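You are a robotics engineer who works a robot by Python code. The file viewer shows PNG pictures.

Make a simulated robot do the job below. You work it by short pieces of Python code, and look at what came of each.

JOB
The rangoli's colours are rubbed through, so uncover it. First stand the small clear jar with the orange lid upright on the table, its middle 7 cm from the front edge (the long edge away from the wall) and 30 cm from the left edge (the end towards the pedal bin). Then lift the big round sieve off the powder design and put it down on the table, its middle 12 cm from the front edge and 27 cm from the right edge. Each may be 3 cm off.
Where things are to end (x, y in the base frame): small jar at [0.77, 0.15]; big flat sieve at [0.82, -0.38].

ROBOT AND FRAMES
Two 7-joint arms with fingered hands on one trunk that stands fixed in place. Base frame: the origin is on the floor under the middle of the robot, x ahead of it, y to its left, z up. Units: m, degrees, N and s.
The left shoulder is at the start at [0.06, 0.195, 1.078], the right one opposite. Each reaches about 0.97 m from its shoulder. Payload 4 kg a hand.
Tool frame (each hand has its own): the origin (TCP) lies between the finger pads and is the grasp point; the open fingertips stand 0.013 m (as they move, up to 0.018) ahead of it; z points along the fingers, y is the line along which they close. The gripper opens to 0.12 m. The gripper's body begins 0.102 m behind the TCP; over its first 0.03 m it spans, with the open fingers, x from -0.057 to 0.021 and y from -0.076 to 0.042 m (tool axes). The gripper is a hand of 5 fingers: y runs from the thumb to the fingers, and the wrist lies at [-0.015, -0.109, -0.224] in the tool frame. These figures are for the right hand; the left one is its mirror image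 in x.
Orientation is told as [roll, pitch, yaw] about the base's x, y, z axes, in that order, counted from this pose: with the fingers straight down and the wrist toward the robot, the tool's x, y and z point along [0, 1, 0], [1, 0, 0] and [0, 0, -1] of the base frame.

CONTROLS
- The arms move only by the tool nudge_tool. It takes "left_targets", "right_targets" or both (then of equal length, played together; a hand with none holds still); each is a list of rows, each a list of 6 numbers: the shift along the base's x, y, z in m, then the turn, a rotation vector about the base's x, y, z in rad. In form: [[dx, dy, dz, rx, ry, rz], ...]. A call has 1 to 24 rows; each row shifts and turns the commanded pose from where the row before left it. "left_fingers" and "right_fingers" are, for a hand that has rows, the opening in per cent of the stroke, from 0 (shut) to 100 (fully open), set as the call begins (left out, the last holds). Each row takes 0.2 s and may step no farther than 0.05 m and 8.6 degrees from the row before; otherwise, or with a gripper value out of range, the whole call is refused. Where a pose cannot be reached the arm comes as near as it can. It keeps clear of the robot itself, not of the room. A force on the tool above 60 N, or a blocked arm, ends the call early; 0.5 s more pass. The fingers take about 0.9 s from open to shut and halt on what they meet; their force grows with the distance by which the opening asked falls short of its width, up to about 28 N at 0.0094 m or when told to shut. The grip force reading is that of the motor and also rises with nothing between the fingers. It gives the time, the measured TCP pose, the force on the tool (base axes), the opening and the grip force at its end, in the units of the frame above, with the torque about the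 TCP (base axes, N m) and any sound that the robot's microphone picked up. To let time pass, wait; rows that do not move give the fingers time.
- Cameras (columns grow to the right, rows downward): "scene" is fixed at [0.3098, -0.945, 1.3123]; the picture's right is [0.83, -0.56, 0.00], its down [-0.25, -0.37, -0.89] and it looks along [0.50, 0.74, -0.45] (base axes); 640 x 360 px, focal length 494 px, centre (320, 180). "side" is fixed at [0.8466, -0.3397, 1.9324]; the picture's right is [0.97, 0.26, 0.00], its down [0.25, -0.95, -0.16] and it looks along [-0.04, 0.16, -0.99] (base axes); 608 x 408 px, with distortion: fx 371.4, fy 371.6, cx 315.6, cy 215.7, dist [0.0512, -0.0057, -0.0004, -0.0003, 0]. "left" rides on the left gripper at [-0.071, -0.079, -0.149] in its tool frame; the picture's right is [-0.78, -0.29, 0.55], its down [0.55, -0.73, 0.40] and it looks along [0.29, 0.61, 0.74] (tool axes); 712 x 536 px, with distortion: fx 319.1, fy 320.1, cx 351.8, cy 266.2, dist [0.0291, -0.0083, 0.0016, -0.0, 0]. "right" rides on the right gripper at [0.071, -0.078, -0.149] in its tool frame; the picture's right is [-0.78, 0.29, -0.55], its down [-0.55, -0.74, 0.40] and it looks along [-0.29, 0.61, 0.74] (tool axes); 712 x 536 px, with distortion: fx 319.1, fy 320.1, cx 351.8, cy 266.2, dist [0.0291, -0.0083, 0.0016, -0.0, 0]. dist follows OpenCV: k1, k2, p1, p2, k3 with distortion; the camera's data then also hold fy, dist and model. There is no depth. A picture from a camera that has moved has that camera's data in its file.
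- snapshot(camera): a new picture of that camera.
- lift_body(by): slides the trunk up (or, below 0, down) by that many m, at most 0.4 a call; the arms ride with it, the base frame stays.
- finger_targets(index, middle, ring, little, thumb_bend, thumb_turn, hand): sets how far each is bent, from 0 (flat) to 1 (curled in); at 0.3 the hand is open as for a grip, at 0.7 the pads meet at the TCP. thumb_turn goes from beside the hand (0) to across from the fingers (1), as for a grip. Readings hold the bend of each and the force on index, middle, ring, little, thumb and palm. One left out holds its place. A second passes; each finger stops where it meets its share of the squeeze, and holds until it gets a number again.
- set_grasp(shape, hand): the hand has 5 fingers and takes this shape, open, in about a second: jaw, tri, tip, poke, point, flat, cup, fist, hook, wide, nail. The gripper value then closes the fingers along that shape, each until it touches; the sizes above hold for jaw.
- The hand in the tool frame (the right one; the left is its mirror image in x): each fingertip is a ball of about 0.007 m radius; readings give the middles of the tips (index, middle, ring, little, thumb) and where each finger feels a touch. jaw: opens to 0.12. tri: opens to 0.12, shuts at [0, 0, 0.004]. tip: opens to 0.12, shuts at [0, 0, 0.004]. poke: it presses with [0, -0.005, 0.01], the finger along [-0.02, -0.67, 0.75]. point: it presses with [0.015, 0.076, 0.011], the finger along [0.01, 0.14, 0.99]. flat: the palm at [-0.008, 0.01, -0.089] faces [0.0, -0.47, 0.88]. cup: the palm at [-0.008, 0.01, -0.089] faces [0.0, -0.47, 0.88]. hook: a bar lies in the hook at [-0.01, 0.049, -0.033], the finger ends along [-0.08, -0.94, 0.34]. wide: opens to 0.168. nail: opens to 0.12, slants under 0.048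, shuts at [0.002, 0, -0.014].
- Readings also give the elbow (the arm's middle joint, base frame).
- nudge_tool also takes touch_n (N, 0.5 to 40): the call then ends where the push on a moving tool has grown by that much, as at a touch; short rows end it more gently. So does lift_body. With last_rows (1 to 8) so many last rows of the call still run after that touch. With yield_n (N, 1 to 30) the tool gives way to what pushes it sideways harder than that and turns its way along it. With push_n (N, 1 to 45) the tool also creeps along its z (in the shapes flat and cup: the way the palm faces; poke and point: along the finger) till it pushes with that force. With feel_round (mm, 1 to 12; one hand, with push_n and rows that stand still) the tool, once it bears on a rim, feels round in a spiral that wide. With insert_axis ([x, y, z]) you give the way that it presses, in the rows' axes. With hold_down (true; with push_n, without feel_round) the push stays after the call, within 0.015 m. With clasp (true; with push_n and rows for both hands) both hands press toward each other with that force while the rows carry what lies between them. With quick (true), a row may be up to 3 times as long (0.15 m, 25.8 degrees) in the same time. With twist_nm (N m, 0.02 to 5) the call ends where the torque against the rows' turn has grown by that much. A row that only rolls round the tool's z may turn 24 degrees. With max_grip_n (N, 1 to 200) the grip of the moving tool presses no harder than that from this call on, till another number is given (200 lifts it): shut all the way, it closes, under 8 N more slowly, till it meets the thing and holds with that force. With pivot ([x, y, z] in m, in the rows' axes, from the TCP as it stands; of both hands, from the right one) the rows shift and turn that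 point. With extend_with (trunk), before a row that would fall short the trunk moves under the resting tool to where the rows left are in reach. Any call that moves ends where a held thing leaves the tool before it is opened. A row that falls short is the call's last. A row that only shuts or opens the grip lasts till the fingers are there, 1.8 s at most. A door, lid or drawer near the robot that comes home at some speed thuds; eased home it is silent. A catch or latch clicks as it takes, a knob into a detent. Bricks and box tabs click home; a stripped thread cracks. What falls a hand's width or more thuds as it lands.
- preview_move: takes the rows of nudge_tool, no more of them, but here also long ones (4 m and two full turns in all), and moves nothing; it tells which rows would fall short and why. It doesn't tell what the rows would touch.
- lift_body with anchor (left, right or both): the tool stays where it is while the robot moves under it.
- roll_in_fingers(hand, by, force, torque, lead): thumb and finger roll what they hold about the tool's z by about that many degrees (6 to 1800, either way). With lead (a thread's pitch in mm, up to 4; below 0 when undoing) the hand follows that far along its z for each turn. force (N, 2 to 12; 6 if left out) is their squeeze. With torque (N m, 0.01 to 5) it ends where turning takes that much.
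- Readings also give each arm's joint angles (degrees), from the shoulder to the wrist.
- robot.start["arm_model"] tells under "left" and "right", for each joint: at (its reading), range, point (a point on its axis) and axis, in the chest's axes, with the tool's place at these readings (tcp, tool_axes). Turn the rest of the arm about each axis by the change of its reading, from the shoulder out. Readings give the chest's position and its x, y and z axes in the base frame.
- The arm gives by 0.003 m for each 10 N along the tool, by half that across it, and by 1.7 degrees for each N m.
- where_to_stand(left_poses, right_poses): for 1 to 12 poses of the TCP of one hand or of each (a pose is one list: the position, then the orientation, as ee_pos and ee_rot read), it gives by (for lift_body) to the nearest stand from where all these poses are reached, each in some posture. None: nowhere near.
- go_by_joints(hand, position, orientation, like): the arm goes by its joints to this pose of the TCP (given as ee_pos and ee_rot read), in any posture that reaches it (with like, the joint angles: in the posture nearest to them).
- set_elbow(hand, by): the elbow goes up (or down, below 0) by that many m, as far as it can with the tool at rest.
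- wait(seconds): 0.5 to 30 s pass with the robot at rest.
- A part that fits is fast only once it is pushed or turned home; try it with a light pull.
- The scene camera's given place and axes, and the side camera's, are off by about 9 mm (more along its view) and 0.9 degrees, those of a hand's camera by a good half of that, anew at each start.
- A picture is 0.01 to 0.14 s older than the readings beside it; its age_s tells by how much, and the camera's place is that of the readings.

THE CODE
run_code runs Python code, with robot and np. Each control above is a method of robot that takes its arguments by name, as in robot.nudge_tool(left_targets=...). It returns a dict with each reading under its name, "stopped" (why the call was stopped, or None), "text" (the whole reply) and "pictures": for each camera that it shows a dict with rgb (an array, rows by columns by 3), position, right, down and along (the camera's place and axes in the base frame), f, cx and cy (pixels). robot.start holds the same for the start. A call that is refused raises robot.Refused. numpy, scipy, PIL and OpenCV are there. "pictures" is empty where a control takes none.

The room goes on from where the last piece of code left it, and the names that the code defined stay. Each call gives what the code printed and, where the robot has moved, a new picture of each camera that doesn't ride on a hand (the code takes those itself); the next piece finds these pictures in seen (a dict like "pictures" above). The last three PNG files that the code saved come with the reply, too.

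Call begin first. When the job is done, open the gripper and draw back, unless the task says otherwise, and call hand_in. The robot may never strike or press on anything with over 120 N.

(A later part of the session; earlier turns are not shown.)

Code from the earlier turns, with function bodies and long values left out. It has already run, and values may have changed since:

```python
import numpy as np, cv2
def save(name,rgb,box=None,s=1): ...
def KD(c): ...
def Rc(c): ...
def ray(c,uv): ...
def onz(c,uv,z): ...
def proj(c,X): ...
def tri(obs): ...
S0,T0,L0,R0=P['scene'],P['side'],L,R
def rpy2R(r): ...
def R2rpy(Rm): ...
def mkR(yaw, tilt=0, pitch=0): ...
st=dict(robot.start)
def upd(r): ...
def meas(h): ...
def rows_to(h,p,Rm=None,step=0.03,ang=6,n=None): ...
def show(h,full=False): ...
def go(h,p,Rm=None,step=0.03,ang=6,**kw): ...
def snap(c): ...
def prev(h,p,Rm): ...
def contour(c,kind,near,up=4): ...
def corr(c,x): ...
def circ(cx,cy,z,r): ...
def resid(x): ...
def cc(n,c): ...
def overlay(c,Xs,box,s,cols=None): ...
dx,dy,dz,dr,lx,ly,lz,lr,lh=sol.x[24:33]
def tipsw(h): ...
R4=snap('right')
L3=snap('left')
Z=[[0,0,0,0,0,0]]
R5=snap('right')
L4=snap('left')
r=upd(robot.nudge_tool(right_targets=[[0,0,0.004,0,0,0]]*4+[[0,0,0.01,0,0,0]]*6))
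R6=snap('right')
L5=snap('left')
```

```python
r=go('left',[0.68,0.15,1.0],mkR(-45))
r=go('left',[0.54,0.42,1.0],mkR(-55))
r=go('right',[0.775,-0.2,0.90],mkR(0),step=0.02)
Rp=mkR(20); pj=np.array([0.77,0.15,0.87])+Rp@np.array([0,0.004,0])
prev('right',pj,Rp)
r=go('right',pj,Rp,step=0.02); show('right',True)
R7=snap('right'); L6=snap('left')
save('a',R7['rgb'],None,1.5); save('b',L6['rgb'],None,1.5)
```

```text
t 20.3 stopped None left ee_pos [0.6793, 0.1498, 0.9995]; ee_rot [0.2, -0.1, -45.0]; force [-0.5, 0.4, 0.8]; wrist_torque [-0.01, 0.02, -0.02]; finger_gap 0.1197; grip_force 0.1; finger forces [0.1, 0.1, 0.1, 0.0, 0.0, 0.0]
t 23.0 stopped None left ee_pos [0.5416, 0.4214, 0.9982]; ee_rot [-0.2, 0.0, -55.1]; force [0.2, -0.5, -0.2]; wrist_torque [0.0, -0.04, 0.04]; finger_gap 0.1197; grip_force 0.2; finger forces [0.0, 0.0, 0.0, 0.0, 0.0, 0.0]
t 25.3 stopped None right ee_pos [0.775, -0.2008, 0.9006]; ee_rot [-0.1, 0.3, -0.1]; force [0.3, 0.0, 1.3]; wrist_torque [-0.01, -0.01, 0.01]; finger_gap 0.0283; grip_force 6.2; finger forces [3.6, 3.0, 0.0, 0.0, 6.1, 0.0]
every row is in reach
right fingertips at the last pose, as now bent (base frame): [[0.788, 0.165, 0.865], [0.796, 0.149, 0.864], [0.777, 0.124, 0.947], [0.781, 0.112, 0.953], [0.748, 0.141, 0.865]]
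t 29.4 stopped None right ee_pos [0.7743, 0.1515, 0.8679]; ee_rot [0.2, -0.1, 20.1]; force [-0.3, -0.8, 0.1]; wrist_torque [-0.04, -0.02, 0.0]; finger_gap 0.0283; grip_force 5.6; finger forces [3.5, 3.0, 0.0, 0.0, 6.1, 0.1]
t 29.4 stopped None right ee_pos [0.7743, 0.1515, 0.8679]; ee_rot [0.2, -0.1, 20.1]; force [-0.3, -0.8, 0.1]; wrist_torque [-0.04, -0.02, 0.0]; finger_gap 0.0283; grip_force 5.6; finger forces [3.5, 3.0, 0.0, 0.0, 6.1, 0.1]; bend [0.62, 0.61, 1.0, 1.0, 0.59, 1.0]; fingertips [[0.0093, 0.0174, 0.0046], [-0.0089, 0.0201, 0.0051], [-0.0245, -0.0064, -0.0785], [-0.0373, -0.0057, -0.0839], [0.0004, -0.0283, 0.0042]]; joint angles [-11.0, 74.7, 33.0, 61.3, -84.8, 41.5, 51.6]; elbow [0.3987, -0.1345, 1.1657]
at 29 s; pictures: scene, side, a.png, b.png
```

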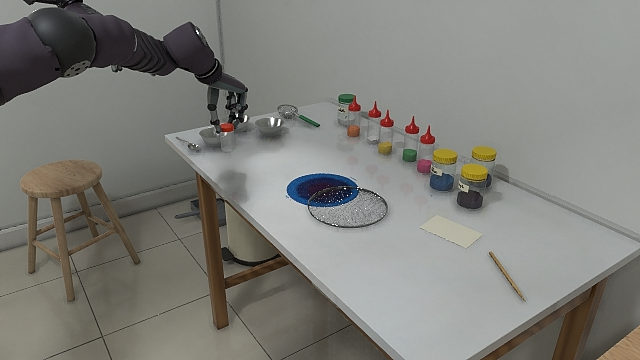

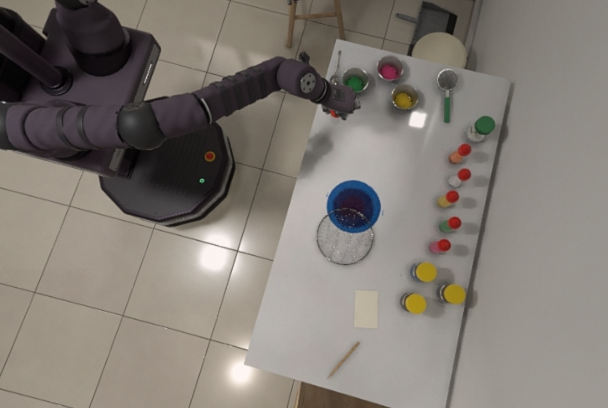

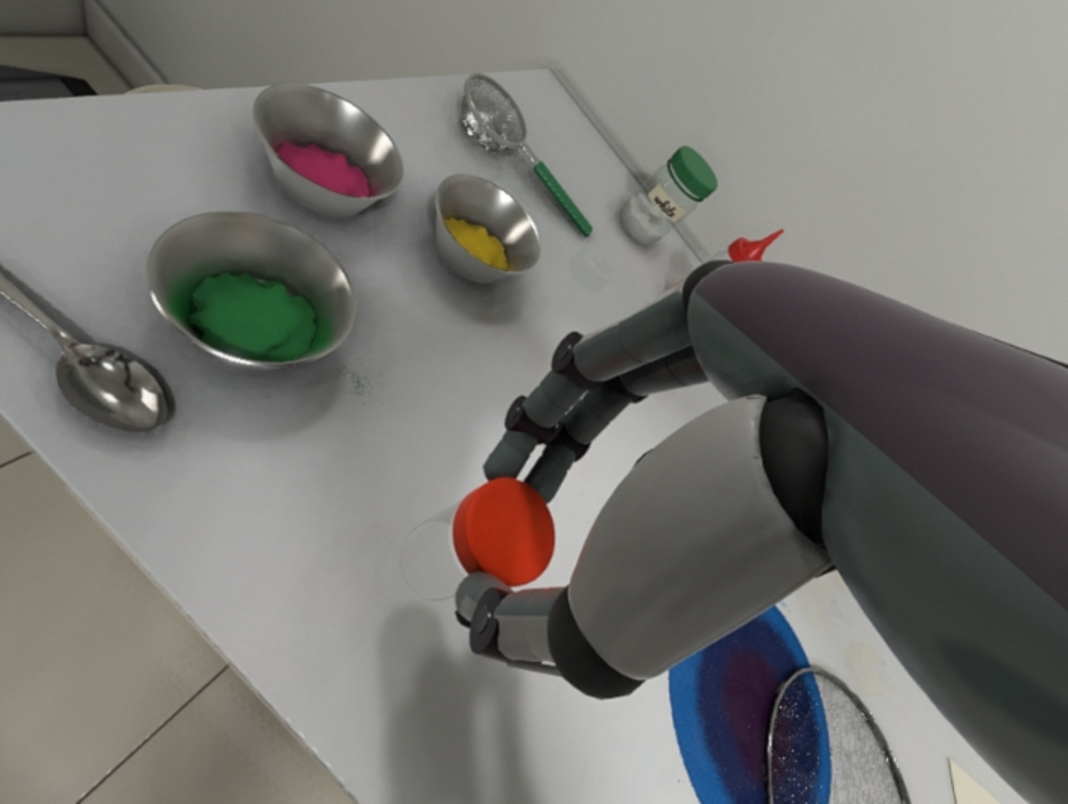

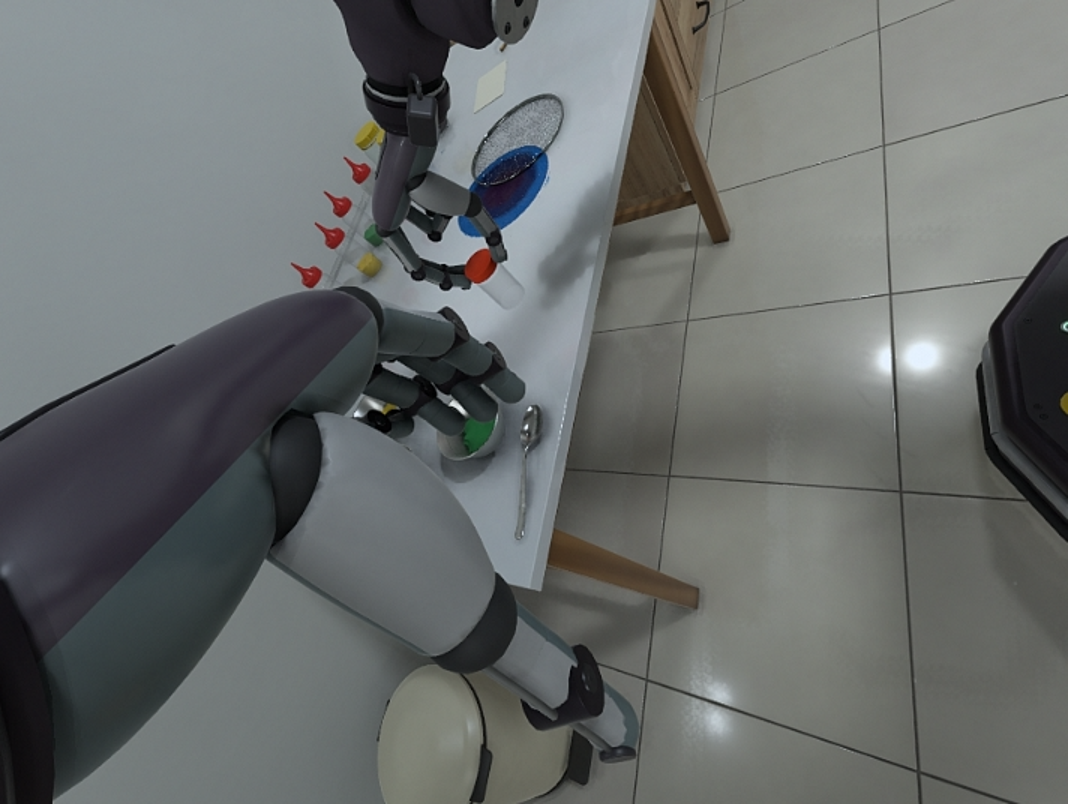

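```python
c=cc('right',R7)
print('front edge',onz(c,np.array([(0,412),(228,665),(355,800)])/1.5,dz))
print('left edge',onz(c,np.array([(0,101),(250,88),(545,69)])/1.5,dz))
print('corners side',onz(cc('side',T0),[(245,363),(513,79)],dz))
r=go('right',[0.7738,0.1515,0.838],None,step=0.01)
r=upd(robot.nudge_tool(right_targets=[[0,0,-0.0015,0,0,0]]*14,touch_n=2)); show('right',True)
R8=snap('right'); L7=snap('left')
save('a',R8['rgb'],(230,220,470,460),4); save('b',L7['rgb'],(270,120,400,250),7)
```

```text
front edge [[0.6962 0.3072 0.7635]
 [0.6947 0.176  0.7635]
 [0.6959 0.1001 0.7635]]
left edge [[0.7742 0.4484 0.7635]
 [0.9015 0.4478 0.7635]
 [1.2862 0.4498 0.7635]]
corners side [[ 0.6993 -0.6432  0.7635]
 [ 1.3015  0.4525  0.7635]]
t 30.5 stopped None right ee_pos [0.7735, 0.1517, 0.8394]; ee_rot [0.3, -0.2, 20.1]; force [-0.2, 0.3, 0.5]; wrist_torque [0.01, 0.01, 0.01]; finger_gap 0.0283; grip_force 5.9; finger forces [3.5, 3.0, 0.1, 0.0, 6.0, 0.0]
t 33.6 stopped stopped in row 13 (right hand): the force on the tool changed by as much as was asked; the commanded pose now lies on the row's line, as far along as the tool got right ee_pos [0.7739, 0.1521, 0.8262]; ee_rot [0.3, -0.2, 20.1]; force [0.5, 0.8, 1.2]; wrist_torque [0.0, -0.01, -0.02]; finger_gap 0.0283; grip_force 6.0; finger forces [3.6, 3.2, 0.0, 0.0, 6.2, 0.0]; bend [0.62, 0.61, 1.0, 1.0, 0.59, 1.0]; fingertips [[0.0093, 0.0174, 0.0046], [-0.0089, 0.0201, 0.0051], [-0.0245, -0.0064, -0.0785], [-0.0373, -0.0057, -0.0839], [0.0003, -0.0264, 0.0046]]; joint angles [-10.1, 78.0, 30.9, 61.6, -89.0, 38.2, 55.5]; elbow [0.4007, -0.1331, 1.1419]
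at 34 s; pictures: scene, side, a.png, b.png
```

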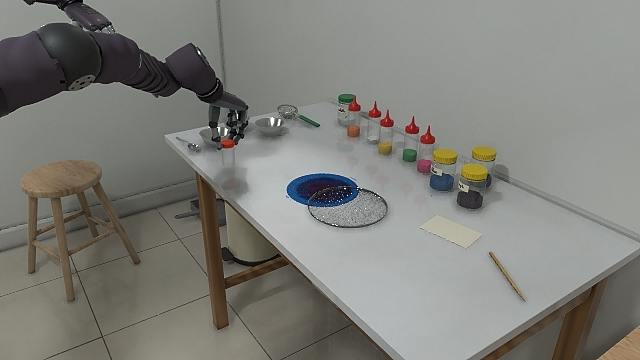

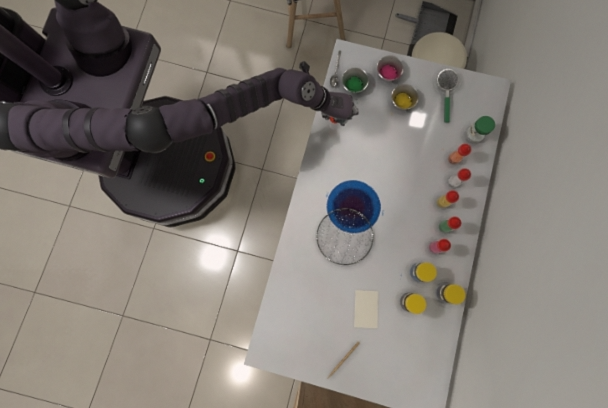

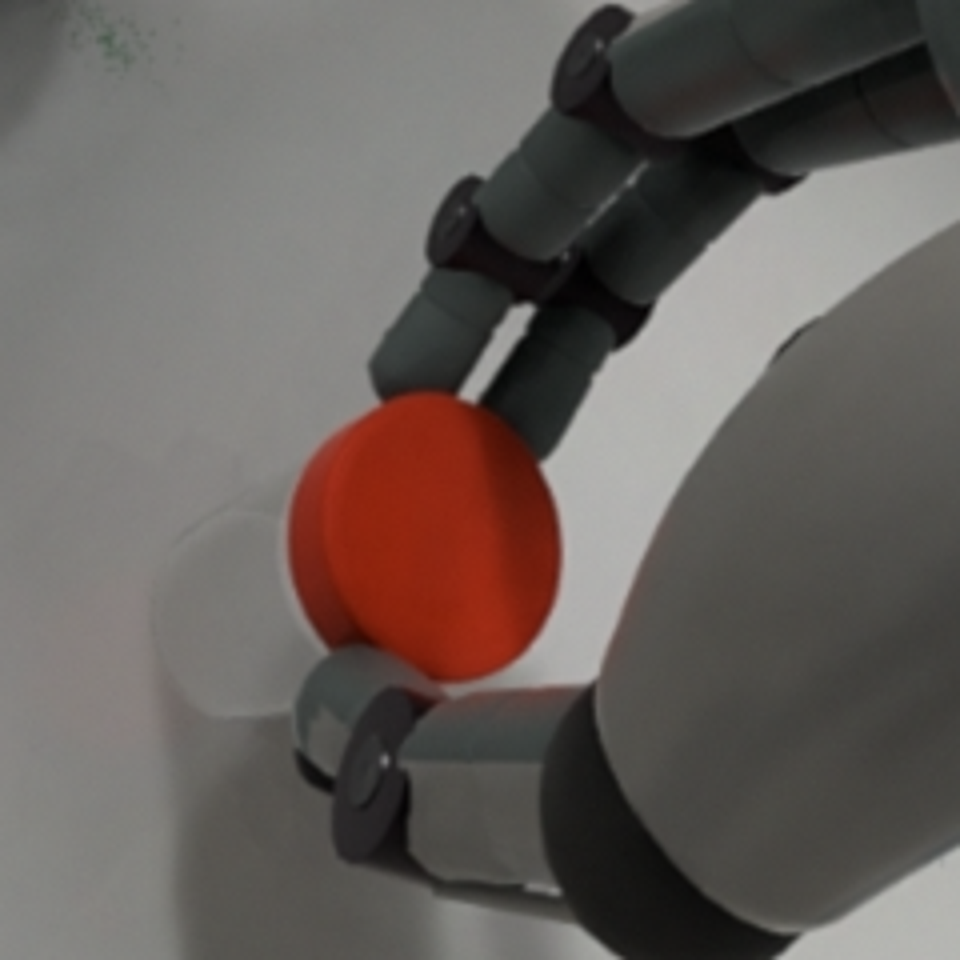

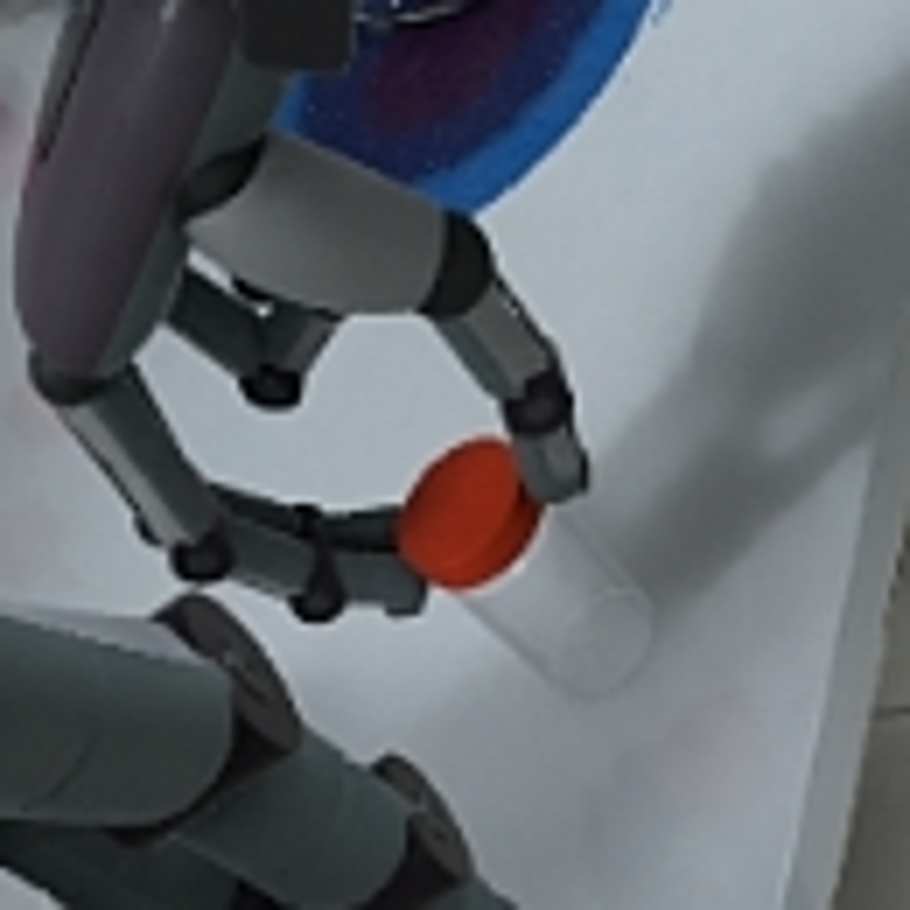

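```python
r=upd(robot.nudge_tool(right_targets=Z*3,right_fingers=32)); show('right')
r=upd(robot.nudge_tool(right_targets=Z*3,right_fingers=60)); show('right')
r=upd(robot.nudge_tool(right_targets=[[0,0,0.01,0,0,0]]*8)); show('right')
R9=snap('right'); L8=snap('left')
save('a',overlay(cc('right',R9),[circ(.77,.15,lz,lr),circ(.77,.15,dz,lr*.92)],(180,220,470,500),3.5)); save('b',L8['rgb'],(270,120,400,250),7)
```

```text
t 35.4 stopped None right ee_pos [0.7735, 0.1518, 0.8259]; ee_rot [0.3, -0.2, 20.1]; force [-0.6, 0.6, 0.0]; wrist_torque [0.03, 0.0, 0.02]; finger_gap 0.0371; grip_force 0.1; finger forces [0.1, 0.1, 0.0, 0.0, 0.1, 0.1]
t 36.5 stopped None right ee_pos [0.7735, 0.1518, 0.8259]; ee_rot [0.3, -0.2, 20.1]; force [-0.7, 0.4, 1.0]; wrist_torque [0.03, 0.01, 0.01]; finger_gap 0.0714; grip_force 0.0; finger forces [0.0, 0.0, 0.0, 0.0, 0.1, 0.1]
t 38.7 stopped None right ee_pos [0.7716, 0.1528, 0.9039]; ee_rot [0.3, -0.2, 20.1]; force [1.1, -0.8, 0.3]; wrist_torque [-0.01, 0.0, 0.02]; finger_gap 0.0714; grip_force 0.1; finger forces [0.0, 0.0, 0.1, 0.1, 0.0, 0.0]
at 39 s; pictures: scene, side, a.png, b.png
```

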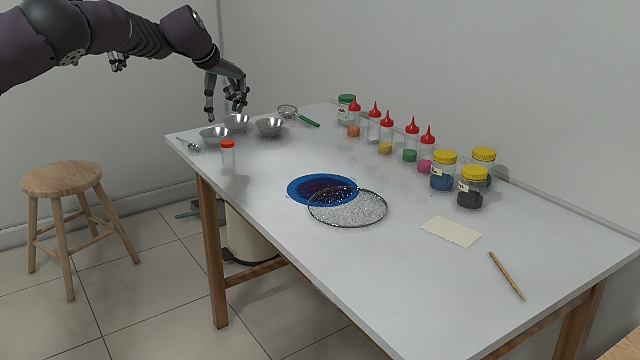

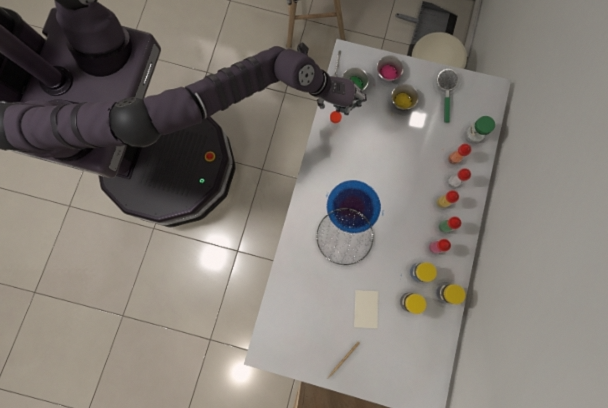

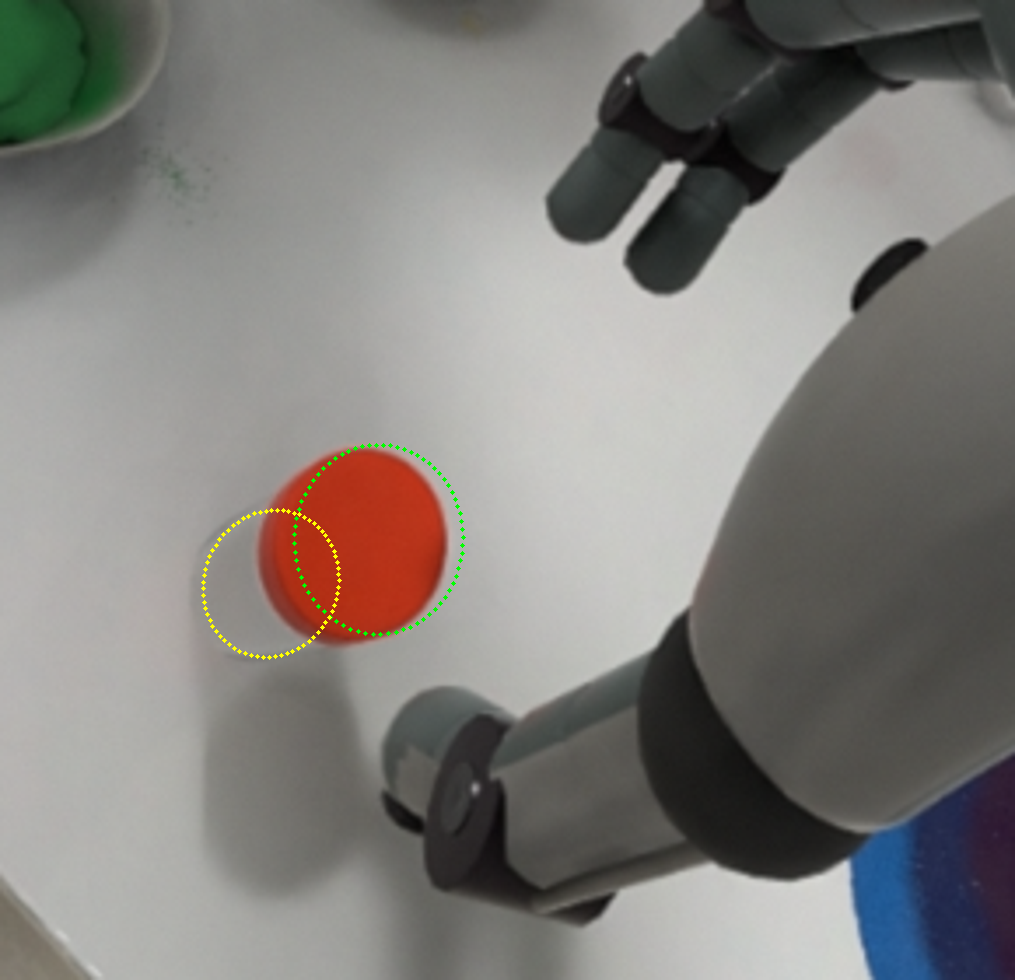

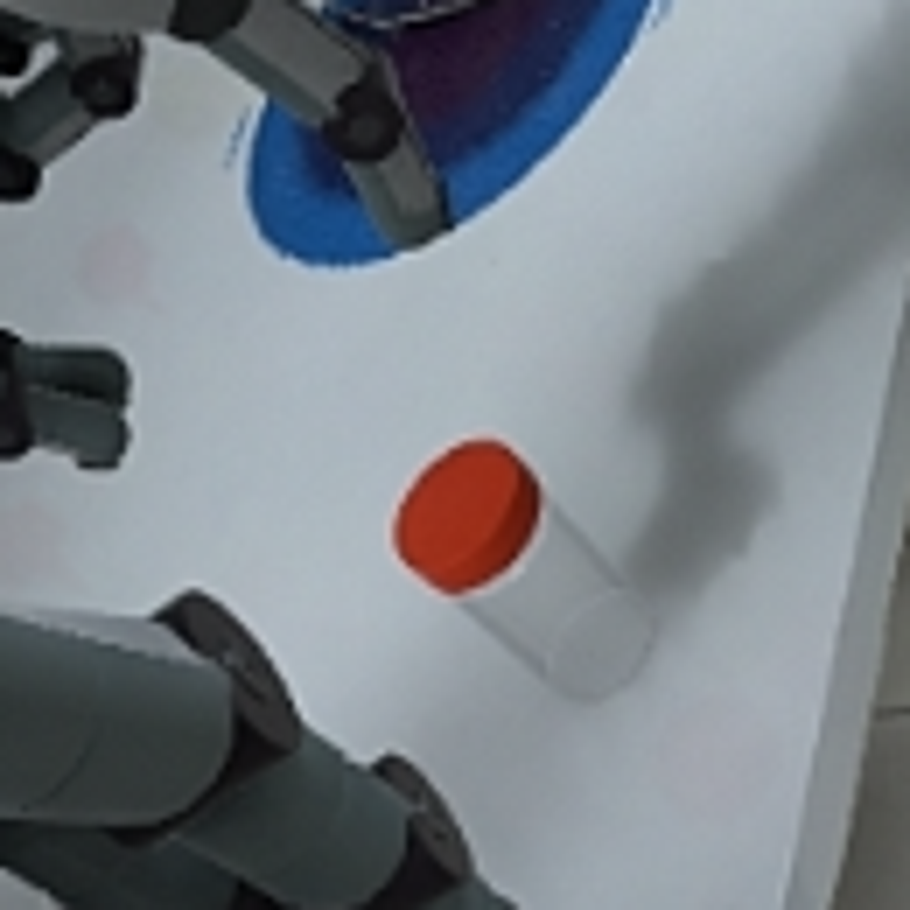

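```python
r=go('right',[0.76,0.10,0.95],mkR(15))
r=go('right',[0.74,-0.36,0.93],mkR(0))
R10=snap('right')
r=go('left',[0.62,0.12,0.98],mkR(-35,0,20),left_fingers=10)
prev('left',[0.76,-0.08,0.835],mkR(-35,0,50))
r=go('left',[0.70,-0.05,0.90],mkR(-35,0,50))
r=go('left',[0.76,-0.09,0.835],mkR(-35,0,50),step=0.015,touch_n=6); show('left',True)
L9=snap('left')
save('a',L9['rgb'],None,2)
```

```text
t 39.8 stopped None right ee_pos [0.7611, 0.101, 0.9498]; ee_rot [-0.1, -0.1, 15.1]; force [0.2, -0.3, 0.7]; wrist_torque [0.01, -0.01, 0.0]; finger_gap 0.0714; grip_force 0.1; finger forces [0.0, 0.0, 0.1, 0.0, 0.0, 0.0]
t 43.6 stopped None right ee_pos [0.7409, -0.3631, 0.932]; ee_rot [0.2, 0.1, 0.0]; force [0.6, -1.1, 0.2]; wrist_torque [0.03, 0.01, 0.01]; finger_gap 0.0714; grip_force 0.0; finger forces [0.0, 0.1, 0.0, 0.0, 0.0, 0.0]
t 46.4 stopped None left ee_pos [0.6186, 0.1187, 0.9812]; ee_rot [0.0, -19.9, -34.7]; force [-0.7, -1.3, -0.4]; wrist_torque [0.01, -0.01, 0.0]; finger_gap 0.0107; grip_force 0.1; finger forces [0.0, 0.0, 0.0, 0.0, 0.0, 0.0]
every row is in reach
left fingertips at the last pose, as now bent (base frame): [[0.767, -0.092, 0.841], [0.776, -0.078, 0.842], [0.784, -0.062, 0.845], [0.783, -0.045, 0.856], [0.755, -0.077, 0.821]]
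t 48.4 stopped None left ee_pos [0.6999, -0.0495, 0.9003]; ee_rot [0.3, -50.1, -35.4]; force [-0.4, 0.3, -0.3]; wrist_torque [0.0, -0.01, 0.0]; finger_gap 0.0107; grip_force 0.0; finger forces [0.0, 0.0, 0.0, 0.1, 0.0, 0.0]
t 53.5 stopped None left ee_pos [0.762, -0.0899, 0.8348]; ee_rot [0.3, -50.1, -35.4]; force [0.3, -0.5, -0.3]; wrist_torque [0.0, 0.03, 0.0]; finger_gap 0.0107; grip_force 0.0; finger forces [0.0, 0.0, 0.0, 0.1, 0.0, 0.0]
t 53.5 stopped None left ee_pos [0.762, -0.0899, 0.8348]; ee_rot [0.3, -50.1, -35.4]; force [0.3, -0.5, -0.3]; wrist_torque [0.0, 0.03, 0.0]; finger_gap 0.0107; grip_force 0.0; finger forces [0.0, 0.0, 0.0, 0.1, 0.0, 0.0]; bend [0.66, 0.66, 0.66, 0.66, 0.67, 1.0]; fingertips [[-0.006, 0.0132, 0.0049], [0.0106, 0.0127, 0.004], [0.0275, 0.0139, 0.0001], [0.0421, 0.0158, -0.015], [0.0007, -0.0142, 0.0034]]; joint angles [17.8, 73.7, 40.9, 95.1, -26.8, -41.7, -45.6]; elbow [0.3974, 0.3004, 1.1146]
at 53 s; pictures: scene, side, a.png
```

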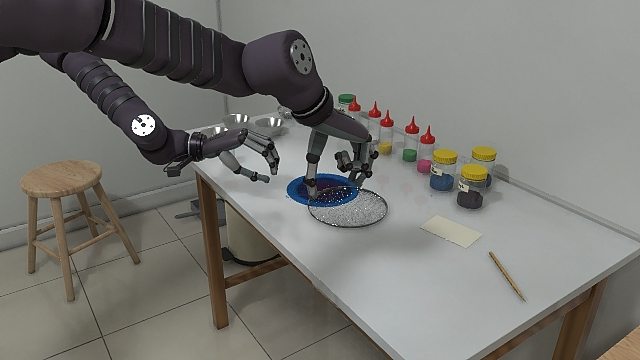

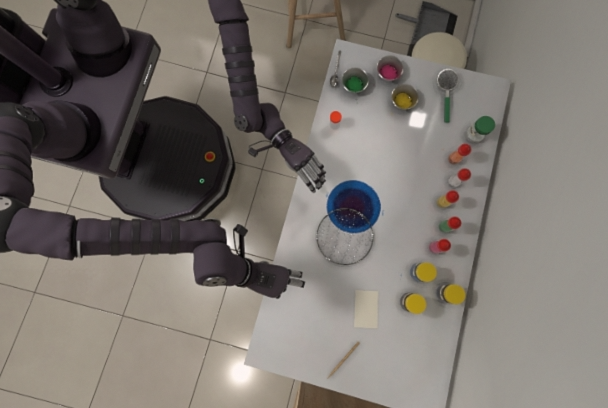

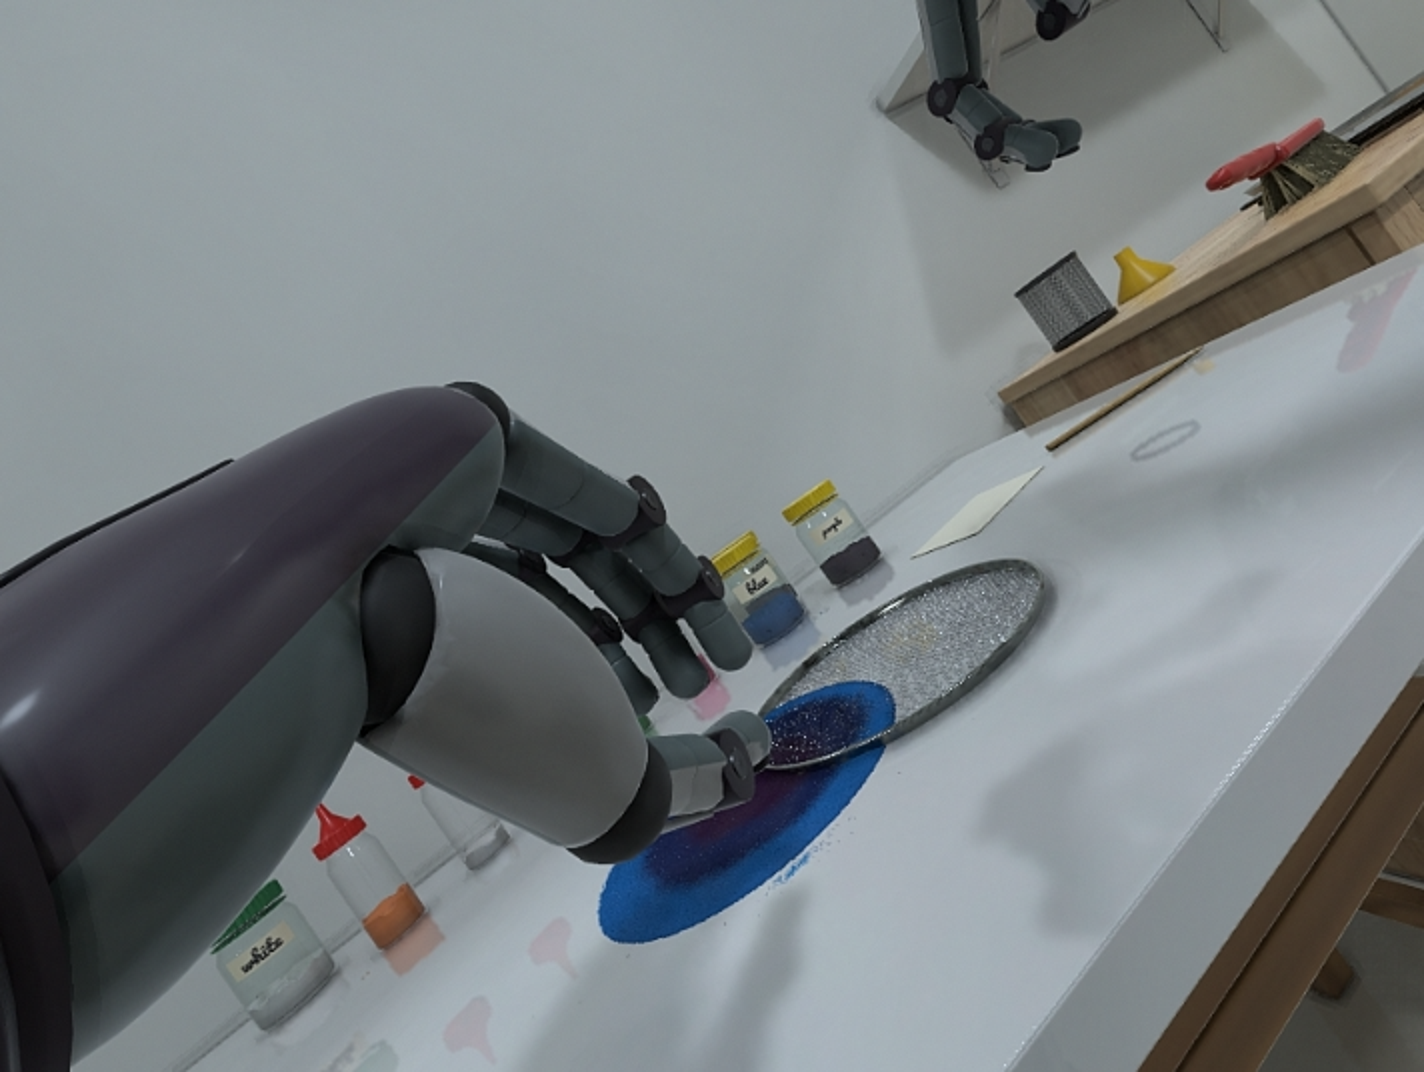

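```python
def virt(c,target,fov_w,W=1400,H=700):
    # level virtual camera at the same place looking at target; fov_w = width in m at the target
    o=np.array(c['position']); a=np.array(target)-o; D=np.linalg.norm(a); a/=D
    rt=np.cross(a,[0,0,1.]); rt/=np.linalg.norm(rt); dn=np.cross(a,rt); f=W*D/fov_w
    u,v=np.meshgrid(np.arange(W)-W/2,np.arange(H)-H/2)
    d=a+u[...,None]/f*rt+v[...,None]/f*dn
    uv=proj(c,o+d.reshape(-1,3)).reshape(H,W,2).astype(np.float32)
    im=cv2.remap(c['rgb'],uv[...,0],uv[...,1],cv2.INTER_LANCZOS4)
    return dict(position=o,right=rt,down=dn,along=a,f=f,cx=W/2,cy=H/2,rgb=im)
def top(c,ctr,z,half=0.11,N=880):
    g=np.linspace(half,-half,N); X,Y=np.meshgrid(g,g,indexing='ij')
    uv=proj(c,np.c_[ctr[0]+X.ravel(),ctr[1]+Y.ravel(),np.full(N*N,z)]).reshape(N,N,2).astype(np.float32)
    return cv2.remap(c['rgb'],uv[...,0],uv[...,1],cv2.INTER_CUBIC)
V9=virt(cc('left',L9),[0.89,-0.195,0.768],0.21,1500,700)
save('a',np.clip(V9['rgb']*1.35,0,255).astype(np.uint8))
save('b',np.hstack([top(cc('right',R6),(0.89,-0.19),0.772,N=700),top(cc('left',L5),(0.89,-0.19),0.772,N=700)]))
save('c',np.hstack([top(cc('right',R10),(0.89,-0.19),0.772,N=700),top(cc('left',L9),(0.89,-0.19),0.772,N=700)]))
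print(V9['position'],V9['along'],V9['f'])
```

```text
[ 0.5789 -0.0533  0.8732] [ 0.8698 -0.3962 -0.2941] 2554.7870200501284
at 53 s; pictures: a.png, b.png, c.png
```

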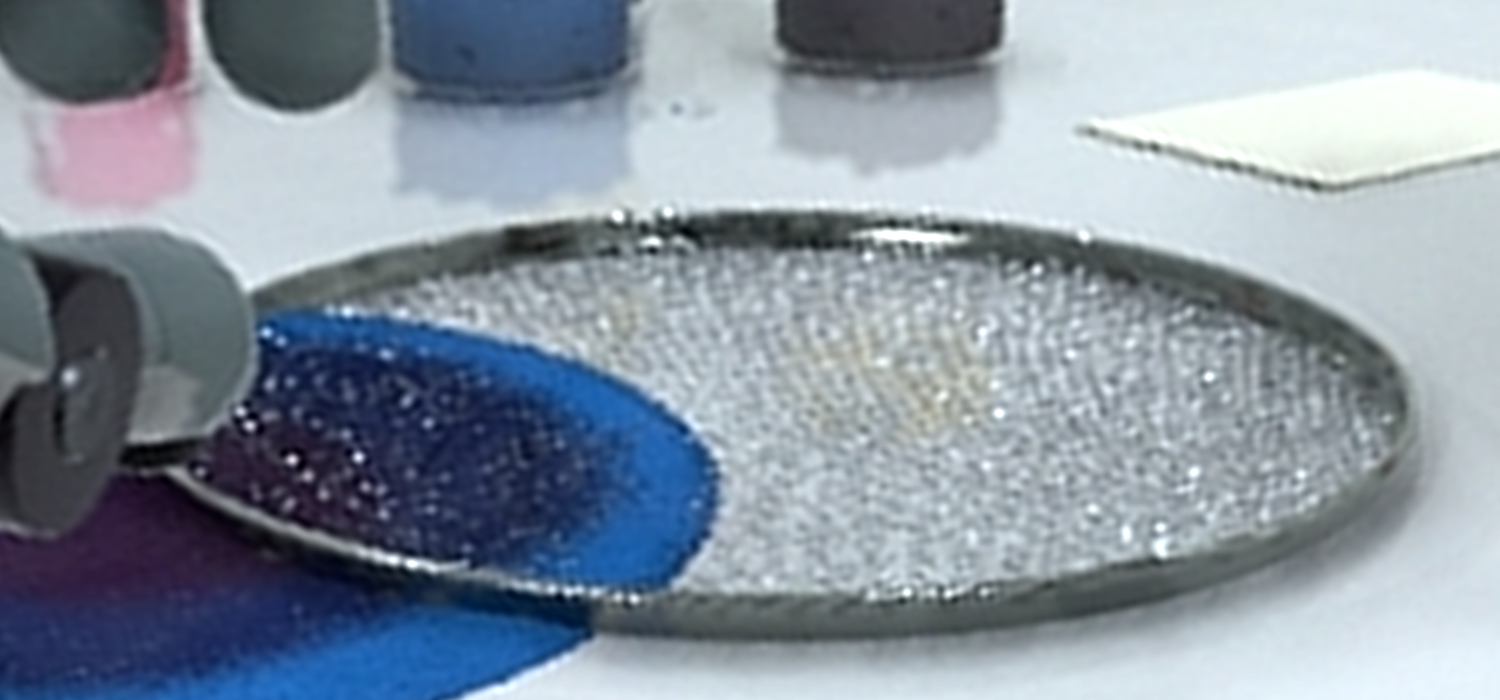

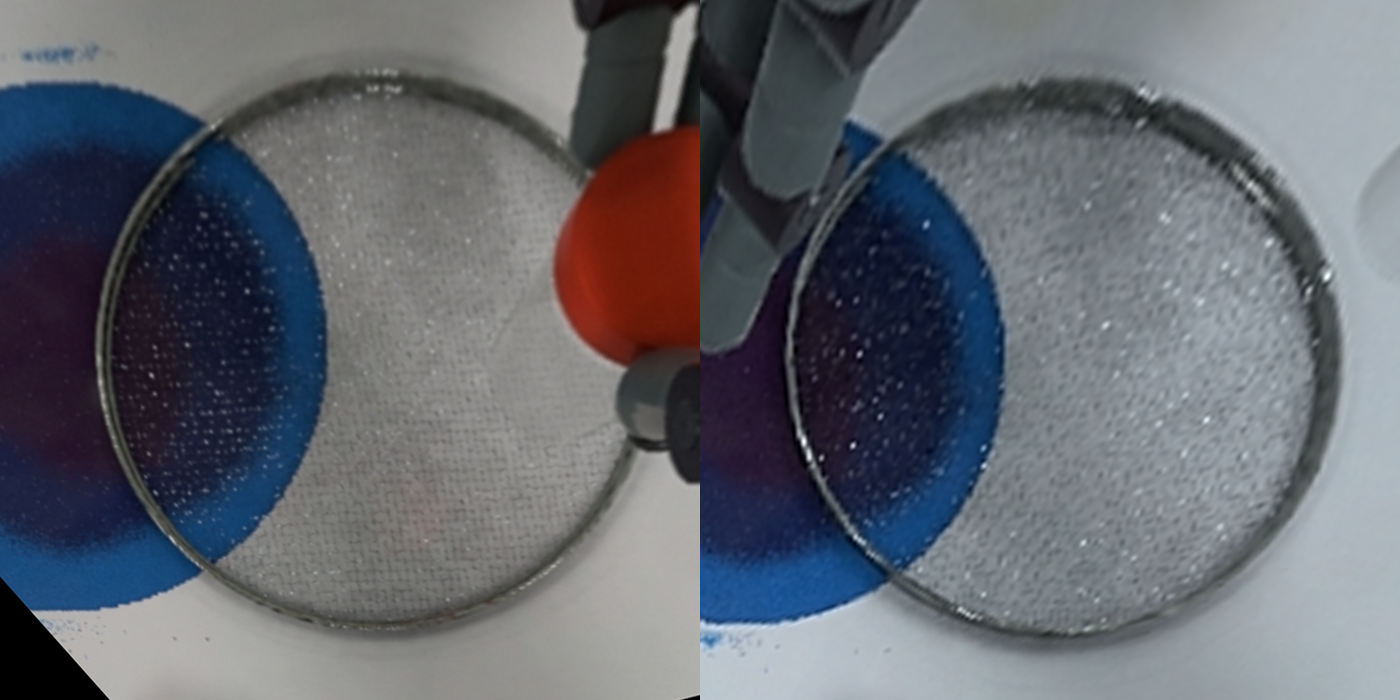

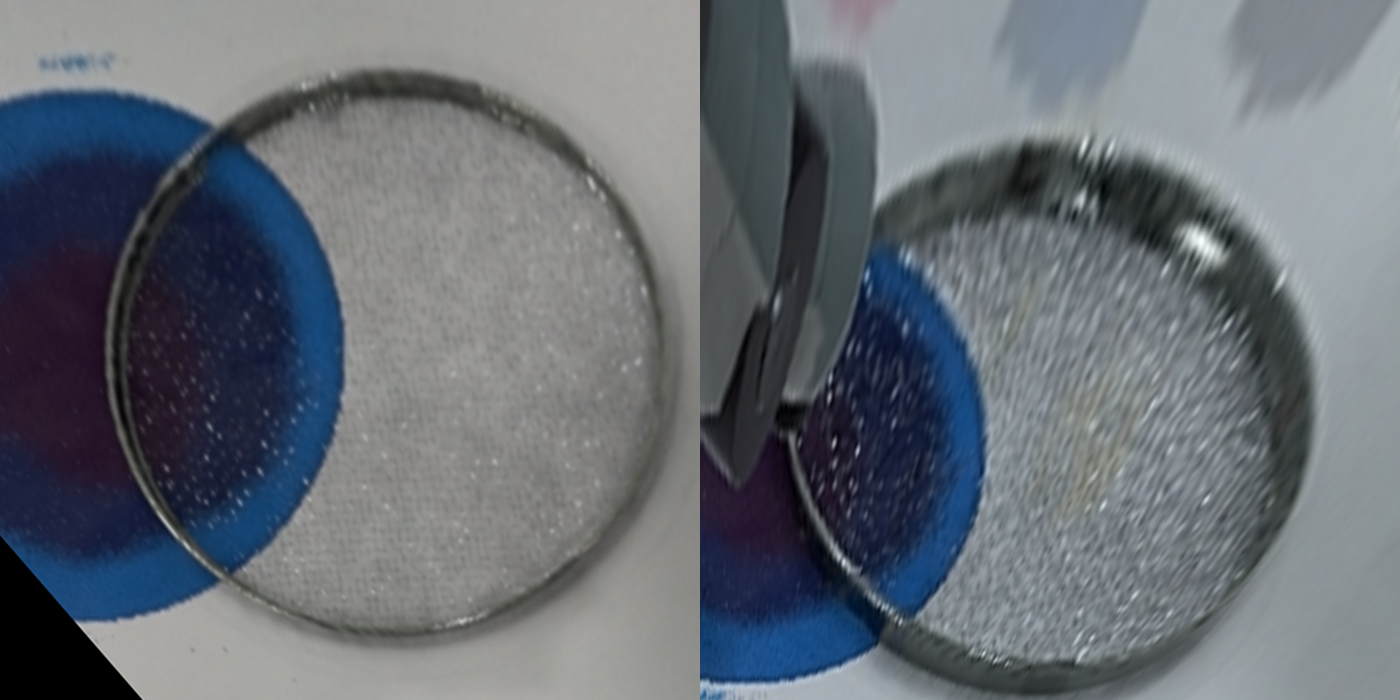

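```python
r=go('left',[0.70,-0.06,0.83],mkR(-50,0,50),step=0.02)
r=upd(robot.set_grasp(shape='nail',hand='right'))
r=go('right',[0.77,-0.32,0.83],mkR(0),step=0.02,right_fingers=35); show('right',True)
ims=[]
for g in (35,20,0):
    r=upd(robot.nudge_tool(right_targets=Z*4,right_fingers=g,max_grip_n=5)); print(g,st['right_finger_gap'],st['right_fingertips'],st['right_bend'])
    Lx=snap('left'); V=virt(cc('left',Lx),[0.77,-0.32,0.845],0.11,660,660)
    ims.append(overlay(V,[tipsw('right')],(0,0,660,660),1))
save('a',np.clip(np.hstack(ims)*1.3,0,255).astype(np.uint8)); save('b',Lx['rgb'],None,1.5)
save('c',snap('right')['rgb'],(230,220,470,460),4)
```

```text
t 55.5 stopped None left ee_pos [0.6991, -0.0609, 0.8289]; ee_rot [-0.3, -49.5, -49.3]; force [-0.2, 0.6, -1.1]; wrist_torque [-0.01, -0.01, -0.03]; finger_gap 0.0107; grip_force 0.1; finger forces [0.0, 0.0, 0.0, 0.0, 0.0, 0.0]
t 58.8 stopped None right ee_pos [0.7703, -0.3189, 0.8288]; ee_rot [-0.1, -0.1, -0.1]; force [-0.1, -0.2, -0.2]; wrist_torque [0.02, -0.03, 0.01]; finger_gap 0.0419; grip_force 0.0; finger forces [0.0, 0.0, 0.0, 0.0, 0.0, 0.1]
t 58.8 stopped None right ee_pos [0.7703, -0.3189, 0.8288]; ee_rot [-0.1, -0.1, -0.1]; force [-0.1, -0.2, -0.2]; wrist_torque [0.02, -0.03, 0.01]; finger_gap 0.0419; grip_force 0.0; finger forces [0.0, 0.0, 0.0, 0.0, 0.0, 0.1]; bend [0.63, 0.93, 0.95, 0.96, 0.43, 1.0]; fingertips [[0.0006, 0.0287, -0.0125], [-0.0091, -0.0074, -0.0564], [-0.0241, -0.0092, -0.0653], [-0.037, -0.0106, -0.0729], [-0.0001, -0.0291, -0.0141]]; joint angles [26.8, 51.0, 23.0, 85.9, -86.6, 21.4, 52.3]; elbow [0.3287, -0.3746, 1.2198]
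35 0.0419 [[0.0006, 0.0287, -0.0125], [-0.0091, -0.0074, -0.0564], [-0.0241, -0.0092, -0.0653], [-0.037, -0.0106, -0.0729], [-0.0001, -0.0291, -0.0141]] [0.63, 0.93, 0.95, 0.96, 0.43, 1.0]
20 0.0241 [[0.0012, 0.0193, -0.0126], [-0.0091, -0.0074, -0.0564], [-0.0241, -0.0101, -0.0663], [-0.037, -0.0106, -0.0729], [0.0001, -0.02, -0.0142]] [0.71, 0.93, 0.95, 0.96, 0.5, 1.0]
0 0.0 [[0.0032, 0.0027, -0.0137], [-0.0073, -0.0076, -0.0645], [-0.0229, -0.009, -0.073], [-0.0372, -0.009, -0.0809], [0.0017, -0.0079, -0.0148]] [0.75, 0.98, 0.99, 1.0, 0.57, 1.0]
at 64 s; pictures: scene, side, a.png, b.png, c.png
```

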